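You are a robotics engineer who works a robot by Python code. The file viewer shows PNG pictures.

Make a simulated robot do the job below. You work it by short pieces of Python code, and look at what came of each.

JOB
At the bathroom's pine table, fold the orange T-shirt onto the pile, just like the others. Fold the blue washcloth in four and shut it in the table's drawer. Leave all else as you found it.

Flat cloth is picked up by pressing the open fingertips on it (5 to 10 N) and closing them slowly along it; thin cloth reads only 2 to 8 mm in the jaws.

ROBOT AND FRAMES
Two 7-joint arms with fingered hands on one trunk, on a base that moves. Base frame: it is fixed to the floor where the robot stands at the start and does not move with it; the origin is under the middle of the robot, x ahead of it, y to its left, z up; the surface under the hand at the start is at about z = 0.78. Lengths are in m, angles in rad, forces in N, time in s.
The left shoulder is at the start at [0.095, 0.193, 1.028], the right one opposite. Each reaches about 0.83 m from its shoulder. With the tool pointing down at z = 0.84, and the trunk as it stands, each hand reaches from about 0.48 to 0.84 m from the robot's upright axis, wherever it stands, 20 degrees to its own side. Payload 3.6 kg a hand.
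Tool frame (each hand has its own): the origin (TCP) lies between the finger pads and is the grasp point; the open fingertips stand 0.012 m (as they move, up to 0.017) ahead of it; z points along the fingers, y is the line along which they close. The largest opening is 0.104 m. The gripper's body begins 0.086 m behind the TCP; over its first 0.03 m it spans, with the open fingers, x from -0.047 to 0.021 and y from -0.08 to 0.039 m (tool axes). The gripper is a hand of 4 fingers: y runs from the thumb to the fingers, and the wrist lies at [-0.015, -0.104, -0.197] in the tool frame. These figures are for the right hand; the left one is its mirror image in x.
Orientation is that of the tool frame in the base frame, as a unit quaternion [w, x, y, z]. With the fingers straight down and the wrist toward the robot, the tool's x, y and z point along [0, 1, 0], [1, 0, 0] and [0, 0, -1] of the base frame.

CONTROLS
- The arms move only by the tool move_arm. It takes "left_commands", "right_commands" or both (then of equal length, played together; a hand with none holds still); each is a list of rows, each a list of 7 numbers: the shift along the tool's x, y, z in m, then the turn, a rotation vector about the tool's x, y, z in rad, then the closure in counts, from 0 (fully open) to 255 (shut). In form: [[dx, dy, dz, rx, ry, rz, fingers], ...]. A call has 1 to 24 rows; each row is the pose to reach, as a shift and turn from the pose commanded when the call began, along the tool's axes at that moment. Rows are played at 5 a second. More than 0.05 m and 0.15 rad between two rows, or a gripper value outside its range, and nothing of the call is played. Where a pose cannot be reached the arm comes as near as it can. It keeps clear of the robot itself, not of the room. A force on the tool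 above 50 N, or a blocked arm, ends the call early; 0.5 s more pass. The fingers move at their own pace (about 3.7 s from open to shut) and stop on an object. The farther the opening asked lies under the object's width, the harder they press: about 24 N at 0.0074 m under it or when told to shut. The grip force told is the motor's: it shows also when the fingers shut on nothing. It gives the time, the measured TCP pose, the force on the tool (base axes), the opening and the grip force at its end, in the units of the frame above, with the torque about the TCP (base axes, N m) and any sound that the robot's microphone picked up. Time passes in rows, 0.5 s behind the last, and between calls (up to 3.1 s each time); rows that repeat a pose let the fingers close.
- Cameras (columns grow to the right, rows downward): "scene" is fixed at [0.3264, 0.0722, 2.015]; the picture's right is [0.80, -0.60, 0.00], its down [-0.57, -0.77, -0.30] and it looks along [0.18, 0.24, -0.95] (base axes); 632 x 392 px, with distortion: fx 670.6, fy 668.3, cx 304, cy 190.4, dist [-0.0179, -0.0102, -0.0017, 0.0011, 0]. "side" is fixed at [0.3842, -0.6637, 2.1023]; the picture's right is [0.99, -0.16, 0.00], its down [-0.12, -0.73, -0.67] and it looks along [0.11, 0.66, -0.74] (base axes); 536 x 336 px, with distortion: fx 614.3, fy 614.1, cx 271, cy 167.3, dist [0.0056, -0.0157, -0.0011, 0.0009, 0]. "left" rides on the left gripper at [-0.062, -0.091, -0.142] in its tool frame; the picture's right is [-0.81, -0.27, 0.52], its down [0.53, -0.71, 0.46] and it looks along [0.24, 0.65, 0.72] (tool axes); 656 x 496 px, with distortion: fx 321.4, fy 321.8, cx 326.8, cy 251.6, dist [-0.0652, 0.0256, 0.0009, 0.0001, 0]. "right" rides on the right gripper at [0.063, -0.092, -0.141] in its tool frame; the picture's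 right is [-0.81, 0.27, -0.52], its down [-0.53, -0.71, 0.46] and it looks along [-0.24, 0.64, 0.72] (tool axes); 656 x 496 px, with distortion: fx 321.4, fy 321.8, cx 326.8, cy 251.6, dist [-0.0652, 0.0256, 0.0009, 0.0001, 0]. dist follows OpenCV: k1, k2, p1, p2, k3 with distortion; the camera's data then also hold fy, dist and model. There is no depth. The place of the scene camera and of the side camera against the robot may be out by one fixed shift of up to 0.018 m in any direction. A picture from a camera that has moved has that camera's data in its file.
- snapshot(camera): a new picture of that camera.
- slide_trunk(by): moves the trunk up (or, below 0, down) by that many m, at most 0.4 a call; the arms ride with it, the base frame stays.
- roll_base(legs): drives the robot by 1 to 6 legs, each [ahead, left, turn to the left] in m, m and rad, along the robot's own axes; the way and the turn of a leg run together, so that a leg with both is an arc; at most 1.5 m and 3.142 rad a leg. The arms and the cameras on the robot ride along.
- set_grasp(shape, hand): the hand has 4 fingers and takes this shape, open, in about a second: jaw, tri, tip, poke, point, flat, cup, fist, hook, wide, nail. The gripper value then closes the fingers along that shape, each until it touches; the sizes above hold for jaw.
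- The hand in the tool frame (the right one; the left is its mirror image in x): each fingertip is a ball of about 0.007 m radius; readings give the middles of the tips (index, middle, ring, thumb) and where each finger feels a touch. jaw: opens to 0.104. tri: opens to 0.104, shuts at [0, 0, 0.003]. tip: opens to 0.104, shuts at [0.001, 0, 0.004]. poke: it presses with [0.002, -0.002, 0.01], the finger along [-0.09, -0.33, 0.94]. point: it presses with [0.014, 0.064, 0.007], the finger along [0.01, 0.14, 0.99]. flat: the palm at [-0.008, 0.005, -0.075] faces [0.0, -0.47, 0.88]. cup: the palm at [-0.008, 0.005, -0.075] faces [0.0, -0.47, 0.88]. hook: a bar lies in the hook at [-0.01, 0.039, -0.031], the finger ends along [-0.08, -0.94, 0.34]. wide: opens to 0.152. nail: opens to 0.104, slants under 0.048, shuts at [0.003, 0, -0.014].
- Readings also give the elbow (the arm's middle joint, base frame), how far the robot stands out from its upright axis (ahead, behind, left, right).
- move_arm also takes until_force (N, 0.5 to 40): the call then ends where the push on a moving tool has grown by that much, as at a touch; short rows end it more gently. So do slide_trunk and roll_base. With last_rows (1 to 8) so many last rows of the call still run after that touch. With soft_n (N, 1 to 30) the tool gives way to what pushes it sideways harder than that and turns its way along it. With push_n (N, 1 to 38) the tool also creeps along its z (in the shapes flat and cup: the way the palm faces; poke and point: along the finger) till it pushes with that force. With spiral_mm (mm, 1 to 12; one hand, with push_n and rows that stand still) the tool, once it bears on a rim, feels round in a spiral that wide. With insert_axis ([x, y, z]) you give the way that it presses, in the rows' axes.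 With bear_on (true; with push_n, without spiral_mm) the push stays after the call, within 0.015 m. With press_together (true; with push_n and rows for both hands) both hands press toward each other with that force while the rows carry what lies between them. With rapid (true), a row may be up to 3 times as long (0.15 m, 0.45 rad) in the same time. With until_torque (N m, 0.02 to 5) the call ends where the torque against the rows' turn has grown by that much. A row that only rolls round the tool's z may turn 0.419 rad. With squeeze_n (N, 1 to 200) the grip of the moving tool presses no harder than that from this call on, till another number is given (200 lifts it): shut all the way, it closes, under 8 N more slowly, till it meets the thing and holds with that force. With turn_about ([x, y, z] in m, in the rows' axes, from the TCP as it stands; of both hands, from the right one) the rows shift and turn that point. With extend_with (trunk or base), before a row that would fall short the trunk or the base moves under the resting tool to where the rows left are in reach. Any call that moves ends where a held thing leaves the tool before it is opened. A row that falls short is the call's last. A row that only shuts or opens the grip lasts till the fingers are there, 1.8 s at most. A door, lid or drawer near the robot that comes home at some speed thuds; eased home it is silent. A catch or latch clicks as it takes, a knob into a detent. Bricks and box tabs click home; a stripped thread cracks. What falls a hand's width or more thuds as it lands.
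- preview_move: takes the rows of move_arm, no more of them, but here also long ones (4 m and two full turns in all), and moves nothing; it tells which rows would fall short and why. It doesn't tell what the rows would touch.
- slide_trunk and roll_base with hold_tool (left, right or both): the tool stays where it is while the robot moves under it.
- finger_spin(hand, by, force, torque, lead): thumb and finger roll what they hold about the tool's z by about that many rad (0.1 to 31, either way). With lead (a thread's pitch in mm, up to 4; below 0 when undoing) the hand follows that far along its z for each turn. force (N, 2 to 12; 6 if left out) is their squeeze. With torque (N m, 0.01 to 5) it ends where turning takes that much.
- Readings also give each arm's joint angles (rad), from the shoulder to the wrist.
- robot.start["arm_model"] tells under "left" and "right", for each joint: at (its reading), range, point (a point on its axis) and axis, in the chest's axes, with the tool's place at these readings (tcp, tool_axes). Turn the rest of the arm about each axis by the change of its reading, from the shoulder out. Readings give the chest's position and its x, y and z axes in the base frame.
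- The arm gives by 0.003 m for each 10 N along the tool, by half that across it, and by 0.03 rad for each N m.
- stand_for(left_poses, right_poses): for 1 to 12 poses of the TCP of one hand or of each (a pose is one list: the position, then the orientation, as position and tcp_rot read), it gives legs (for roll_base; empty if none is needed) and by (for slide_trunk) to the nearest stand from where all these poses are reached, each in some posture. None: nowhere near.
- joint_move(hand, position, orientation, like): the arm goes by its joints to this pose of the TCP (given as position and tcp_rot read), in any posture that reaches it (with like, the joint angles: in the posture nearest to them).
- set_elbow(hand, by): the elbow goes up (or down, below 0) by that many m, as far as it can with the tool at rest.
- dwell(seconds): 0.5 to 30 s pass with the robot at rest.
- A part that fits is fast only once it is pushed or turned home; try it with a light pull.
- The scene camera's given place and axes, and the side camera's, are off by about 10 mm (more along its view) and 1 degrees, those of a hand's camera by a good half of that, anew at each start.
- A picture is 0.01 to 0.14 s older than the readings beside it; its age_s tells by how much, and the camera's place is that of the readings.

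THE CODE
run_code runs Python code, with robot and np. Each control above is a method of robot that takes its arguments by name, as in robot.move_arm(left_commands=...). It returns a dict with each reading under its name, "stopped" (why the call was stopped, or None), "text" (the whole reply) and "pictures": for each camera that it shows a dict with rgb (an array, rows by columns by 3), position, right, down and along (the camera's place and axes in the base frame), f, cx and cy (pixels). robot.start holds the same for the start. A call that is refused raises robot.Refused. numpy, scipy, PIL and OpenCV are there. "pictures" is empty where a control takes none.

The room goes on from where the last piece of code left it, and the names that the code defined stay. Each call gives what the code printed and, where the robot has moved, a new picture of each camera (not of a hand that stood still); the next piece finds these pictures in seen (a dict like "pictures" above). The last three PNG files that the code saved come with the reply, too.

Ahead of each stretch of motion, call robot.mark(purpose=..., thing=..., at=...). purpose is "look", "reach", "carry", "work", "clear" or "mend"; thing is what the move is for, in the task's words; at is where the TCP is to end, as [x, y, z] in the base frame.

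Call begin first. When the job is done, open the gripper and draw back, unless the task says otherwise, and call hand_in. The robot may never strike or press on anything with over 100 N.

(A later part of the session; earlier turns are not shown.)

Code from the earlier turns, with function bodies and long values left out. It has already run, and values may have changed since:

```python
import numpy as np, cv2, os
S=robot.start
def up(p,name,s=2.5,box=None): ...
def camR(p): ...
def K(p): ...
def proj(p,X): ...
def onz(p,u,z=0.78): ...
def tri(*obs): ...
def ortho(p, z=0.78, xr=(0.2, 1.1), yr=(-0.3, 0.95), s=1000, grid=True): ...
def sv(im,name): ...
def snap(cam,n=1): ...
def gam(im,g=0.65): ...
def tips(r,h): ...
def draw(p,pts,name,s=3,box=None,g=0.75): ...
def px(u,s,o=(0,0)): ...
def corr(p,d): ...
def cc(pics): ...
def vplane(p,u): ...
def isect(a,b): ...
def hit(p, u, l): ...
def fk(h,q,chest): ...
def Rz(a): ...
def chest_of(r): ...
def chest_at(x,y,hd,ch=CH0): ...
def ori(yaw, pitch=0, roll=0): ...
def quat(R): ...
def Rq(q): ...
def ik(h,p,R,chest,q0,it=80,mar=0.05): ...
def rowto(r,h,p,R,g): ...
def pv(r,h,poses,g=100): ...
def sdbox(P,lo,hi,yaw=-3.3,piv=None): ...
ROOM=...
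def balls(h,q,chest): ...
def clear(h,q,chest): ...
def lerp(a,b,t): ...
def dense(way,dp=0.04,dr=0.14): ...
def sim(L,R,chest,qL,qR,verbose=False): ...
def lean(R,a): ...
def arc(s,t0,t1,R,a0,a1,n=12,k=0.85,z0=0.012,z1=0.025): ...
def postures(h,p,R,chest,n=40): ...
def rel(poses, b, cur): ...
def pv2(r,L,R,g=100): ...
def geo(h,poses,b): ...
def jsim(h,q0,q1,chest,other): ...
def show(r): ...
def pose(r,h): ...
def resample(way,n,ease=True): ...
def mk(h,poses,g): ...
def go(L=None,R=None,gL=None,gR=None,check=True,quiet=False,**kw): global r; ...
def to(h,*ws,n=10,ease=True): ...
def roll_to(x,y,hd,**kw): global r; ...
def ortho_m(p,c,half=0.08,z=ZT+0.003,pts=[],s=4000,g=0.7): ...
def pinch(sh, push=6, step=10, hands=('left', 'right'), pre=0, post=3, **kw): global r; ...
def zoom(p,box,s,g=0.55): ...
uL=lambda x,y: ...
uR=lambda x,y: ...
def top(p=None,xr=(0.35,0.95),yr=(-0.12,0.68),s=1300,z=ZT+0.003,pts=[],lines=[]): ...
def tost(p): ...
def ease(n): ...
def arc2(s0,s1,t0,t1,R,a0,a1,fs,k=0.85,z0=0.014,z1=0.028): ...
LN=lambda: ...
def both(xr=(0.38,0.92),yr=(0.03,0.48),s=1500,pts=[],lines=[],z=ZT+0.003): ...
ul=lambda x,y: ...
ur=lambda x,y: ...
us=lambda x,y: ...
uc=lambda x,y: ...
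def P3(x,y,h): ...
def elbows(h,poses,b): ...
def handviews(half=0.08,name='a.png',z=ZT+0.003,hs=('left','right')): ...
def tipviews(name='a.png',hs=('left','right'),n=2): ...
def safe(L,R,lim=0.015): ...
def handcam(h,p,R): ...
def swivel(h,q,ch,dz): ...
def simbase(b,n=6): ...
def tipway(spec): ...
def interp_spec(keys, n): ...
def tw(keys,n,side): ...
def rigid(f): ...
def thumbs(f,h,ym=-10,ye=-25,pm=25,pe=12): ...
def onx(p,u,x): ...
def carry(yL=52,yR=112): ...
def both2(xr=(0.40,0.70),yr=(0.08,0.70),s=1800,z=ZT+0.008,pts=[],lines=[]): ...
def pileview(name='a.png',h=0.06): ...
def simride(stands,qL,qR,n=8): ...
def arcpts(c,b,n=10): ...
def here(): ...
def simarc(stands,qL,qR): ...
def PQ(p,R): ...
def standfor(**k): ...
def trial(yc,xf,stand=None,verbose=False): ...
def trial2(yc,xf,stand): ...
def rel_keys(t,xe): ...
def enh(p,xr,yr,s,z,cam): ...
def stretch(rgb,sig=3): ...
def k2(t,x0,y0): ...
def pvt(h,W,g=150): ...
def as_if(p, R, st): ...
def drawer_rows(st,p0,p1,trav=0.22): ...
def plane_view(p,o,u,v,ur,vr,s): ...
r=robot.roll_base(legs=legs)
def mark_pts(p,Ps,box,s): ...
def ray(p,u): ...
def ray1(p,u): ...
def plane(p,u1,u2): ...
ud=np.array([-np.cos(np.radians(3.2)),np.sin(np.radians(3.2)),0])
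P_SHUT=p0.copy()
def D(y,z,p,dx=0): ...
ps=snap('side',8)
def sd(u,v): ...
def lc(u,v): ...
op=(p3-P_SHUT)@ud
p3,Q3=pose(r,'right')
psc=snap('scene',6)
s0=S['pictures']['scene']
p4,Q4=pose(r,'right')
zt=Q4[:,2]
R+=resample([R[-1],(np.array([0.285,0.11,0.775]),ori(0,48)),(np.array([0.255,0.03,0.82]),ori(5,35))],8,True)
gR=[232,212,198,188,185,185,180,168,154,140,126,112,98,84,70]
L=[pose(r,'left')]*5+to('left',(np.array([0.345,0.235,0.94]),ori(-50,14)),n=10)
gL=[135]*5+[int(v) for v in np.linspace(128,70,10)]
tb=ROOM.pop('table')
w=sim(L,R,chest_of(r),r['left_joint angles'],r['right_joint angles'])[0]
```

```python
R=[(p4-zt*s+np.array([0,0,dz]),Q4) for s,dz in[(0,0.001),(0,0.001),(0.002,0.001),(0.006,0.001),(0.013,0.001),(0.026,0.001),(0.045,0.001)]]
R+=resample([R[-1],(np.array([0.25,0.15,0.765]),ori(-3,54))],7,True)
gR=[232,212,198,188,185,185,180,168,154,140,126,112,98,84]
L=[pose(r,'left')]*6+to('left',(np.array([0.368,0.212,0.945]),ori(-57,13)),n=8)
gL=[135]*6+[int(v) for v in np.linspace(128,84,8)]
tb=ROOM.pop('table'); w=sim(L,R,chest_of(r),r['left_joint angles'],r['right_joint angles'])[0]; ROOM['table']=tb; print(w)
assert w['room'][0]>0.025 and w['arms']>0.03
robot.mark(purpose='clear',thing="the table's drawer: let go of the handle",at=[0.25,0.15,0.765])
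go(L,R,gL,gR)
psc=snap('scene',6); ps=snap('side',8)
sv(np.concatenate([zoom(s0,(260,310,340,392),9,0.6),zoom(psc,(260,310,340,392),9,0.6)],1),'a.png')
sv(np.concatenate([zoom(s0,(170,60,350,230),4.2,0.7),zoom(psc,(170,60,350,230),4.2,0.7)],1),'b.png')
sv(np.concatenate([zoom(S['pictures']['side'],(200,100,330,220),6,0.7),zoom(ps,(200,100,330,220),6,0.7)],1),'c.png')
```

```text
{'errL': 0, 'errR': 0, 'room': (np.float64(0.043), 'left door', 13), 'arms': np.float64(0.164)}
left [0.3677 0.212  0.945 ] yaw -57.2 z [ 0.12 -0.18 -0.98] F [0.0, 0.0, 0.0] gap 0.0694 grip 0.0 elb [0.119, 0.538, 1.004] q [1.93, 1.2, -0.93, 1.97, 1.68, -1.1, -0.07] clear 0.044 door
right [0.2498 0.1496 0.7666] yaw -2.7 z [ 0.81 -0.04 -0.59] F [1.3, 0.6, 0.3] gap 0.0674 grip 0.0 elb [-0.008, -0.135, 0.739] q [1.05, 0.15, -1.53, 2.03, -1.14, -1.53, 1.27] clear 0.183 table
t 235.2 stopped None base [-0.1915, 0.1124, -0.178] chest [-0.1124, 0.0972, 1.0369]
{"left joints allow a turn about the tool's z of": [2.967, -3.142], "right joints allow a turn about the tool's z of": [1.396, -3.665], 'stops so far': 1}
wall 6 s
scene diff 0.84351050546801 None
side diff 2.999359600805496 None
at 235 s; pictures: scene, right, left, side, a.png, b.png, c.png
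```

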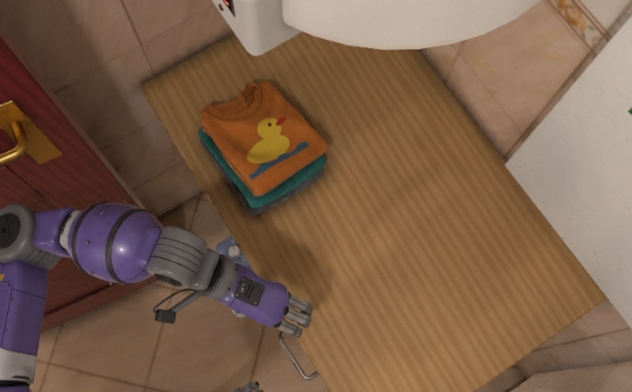

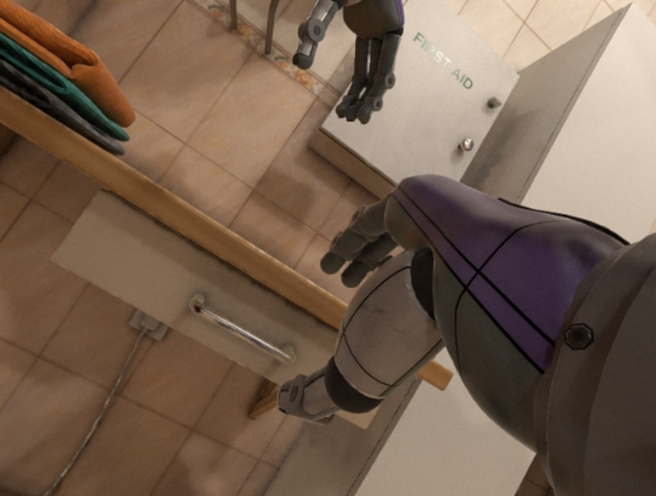

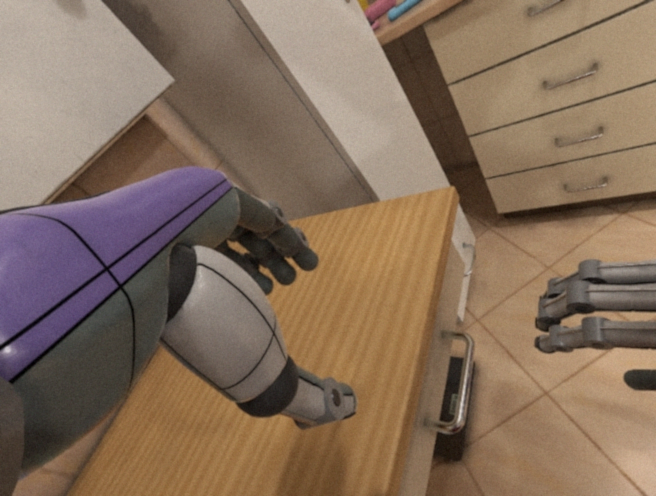

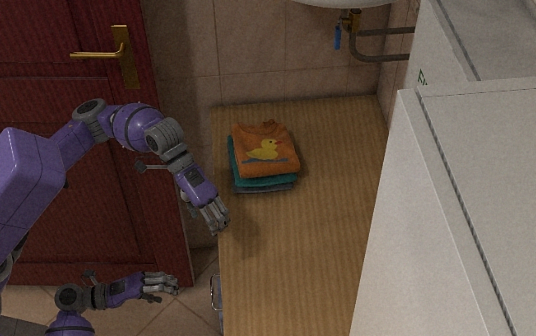

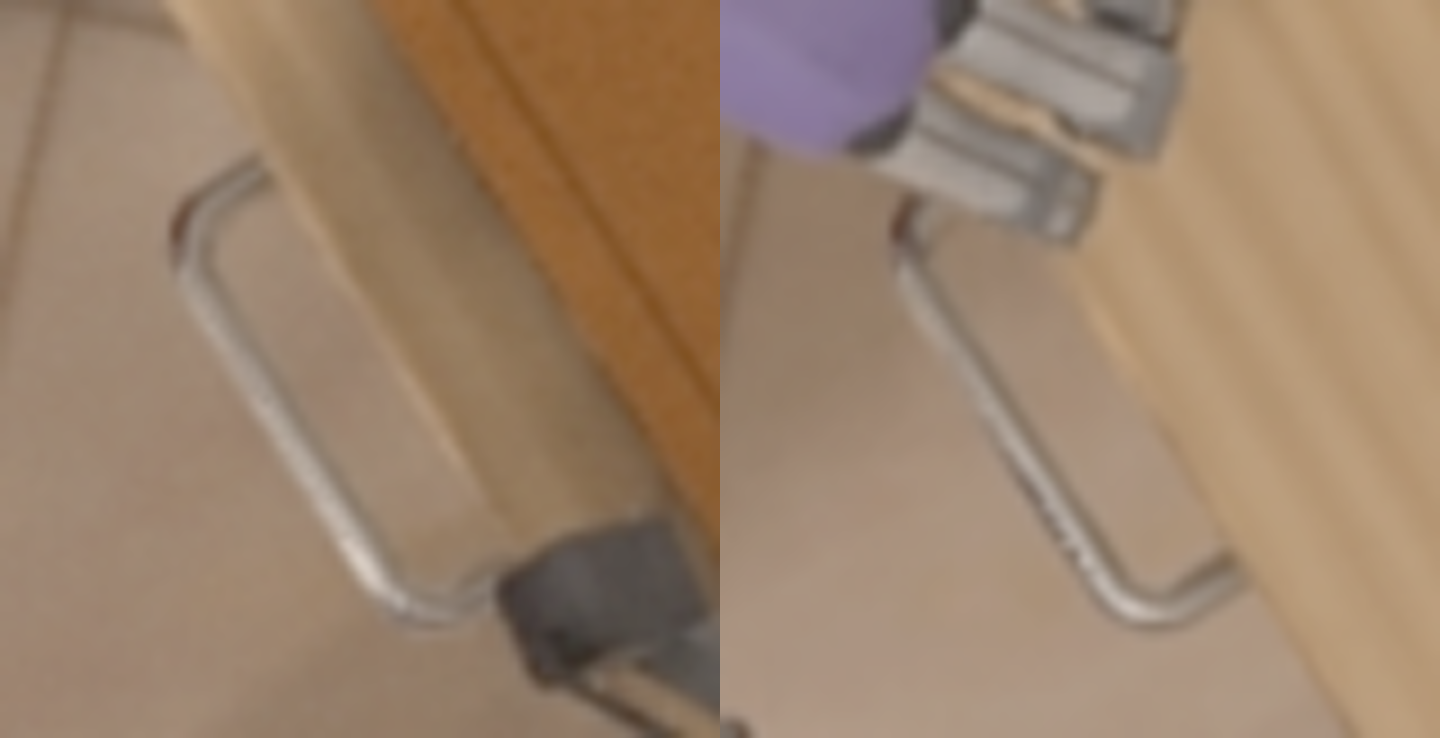

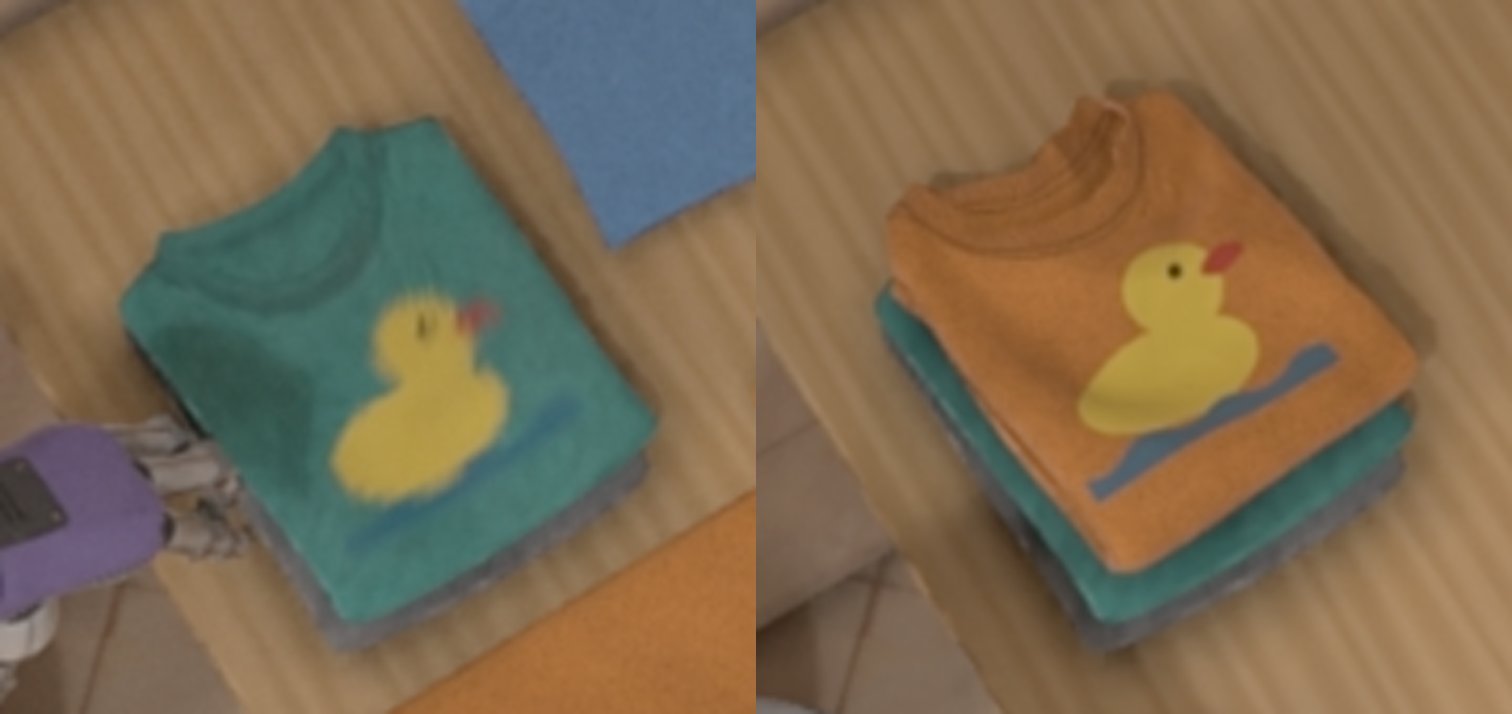

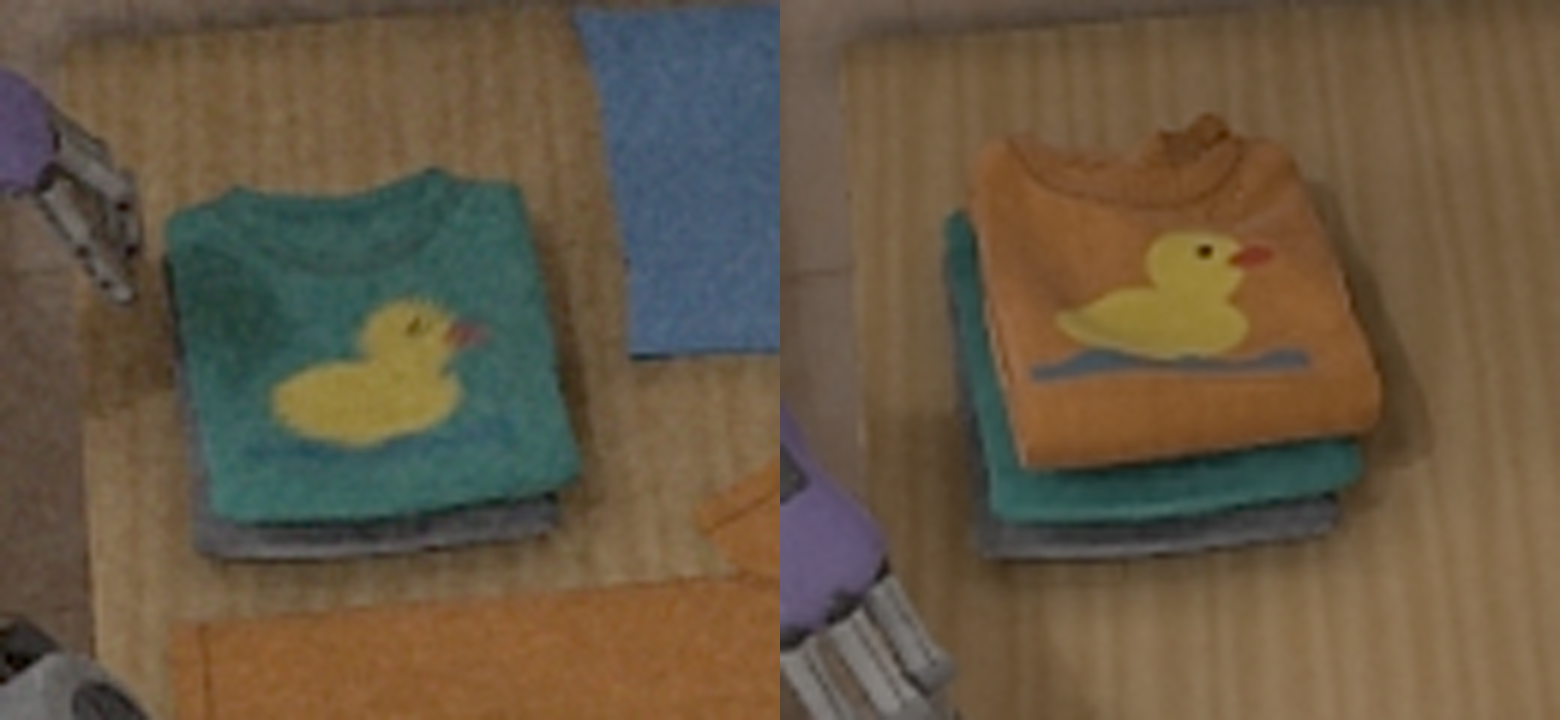

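```python
sv(np.concatenate([np.concatenate([s0['rgb'],psc['rgb']],1),cv2.resize(np.concatenate([S['pictures']['side']['rgb'],ps['rgb']],1),(1264,396))],0),'a.png')
print(r['left_force'], r['right_force'], r['left_finger_gap'], r['right_finger_gap'])
```

```text
[0.0, 0.0, 0.0] [1.3, 0.6, 0.3] 0.0694 0.0674
at 235 s; pictures: a.png
```

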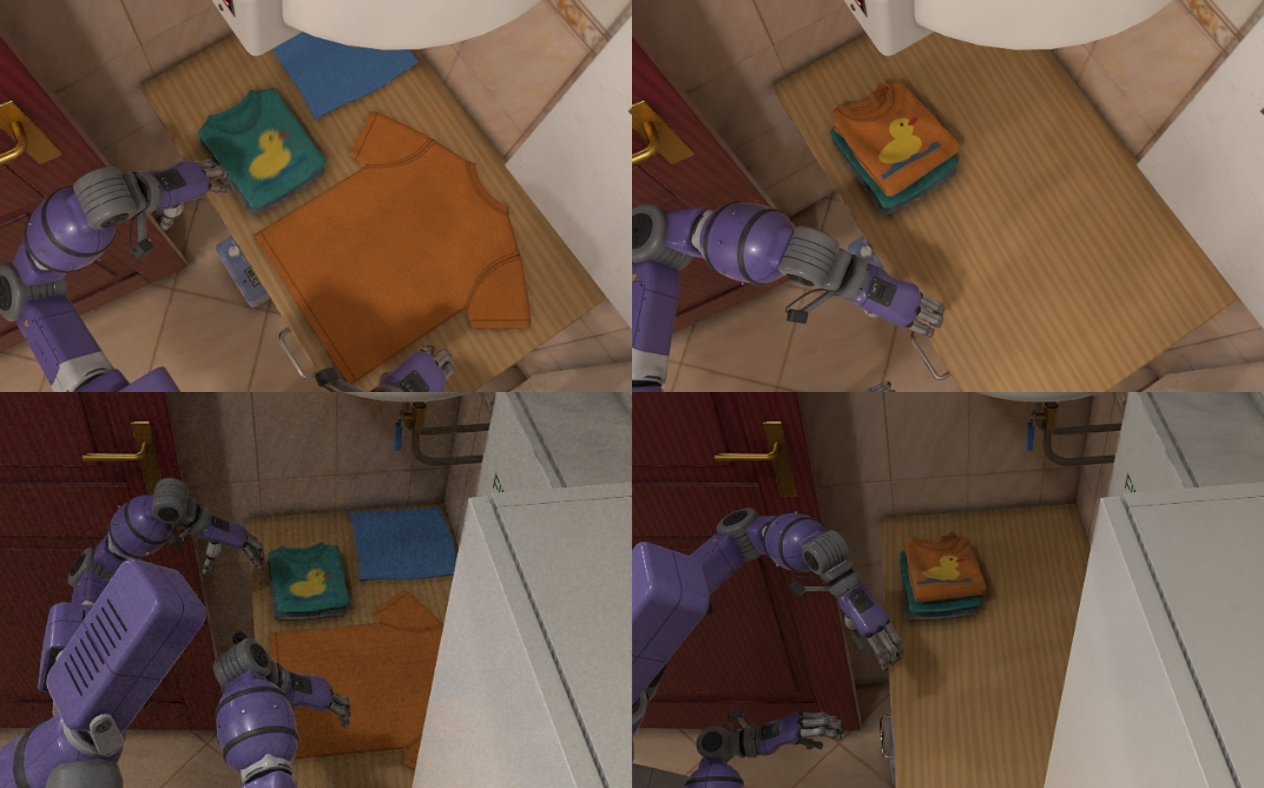

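Request:
hand_in()

```text
Handed in.
```

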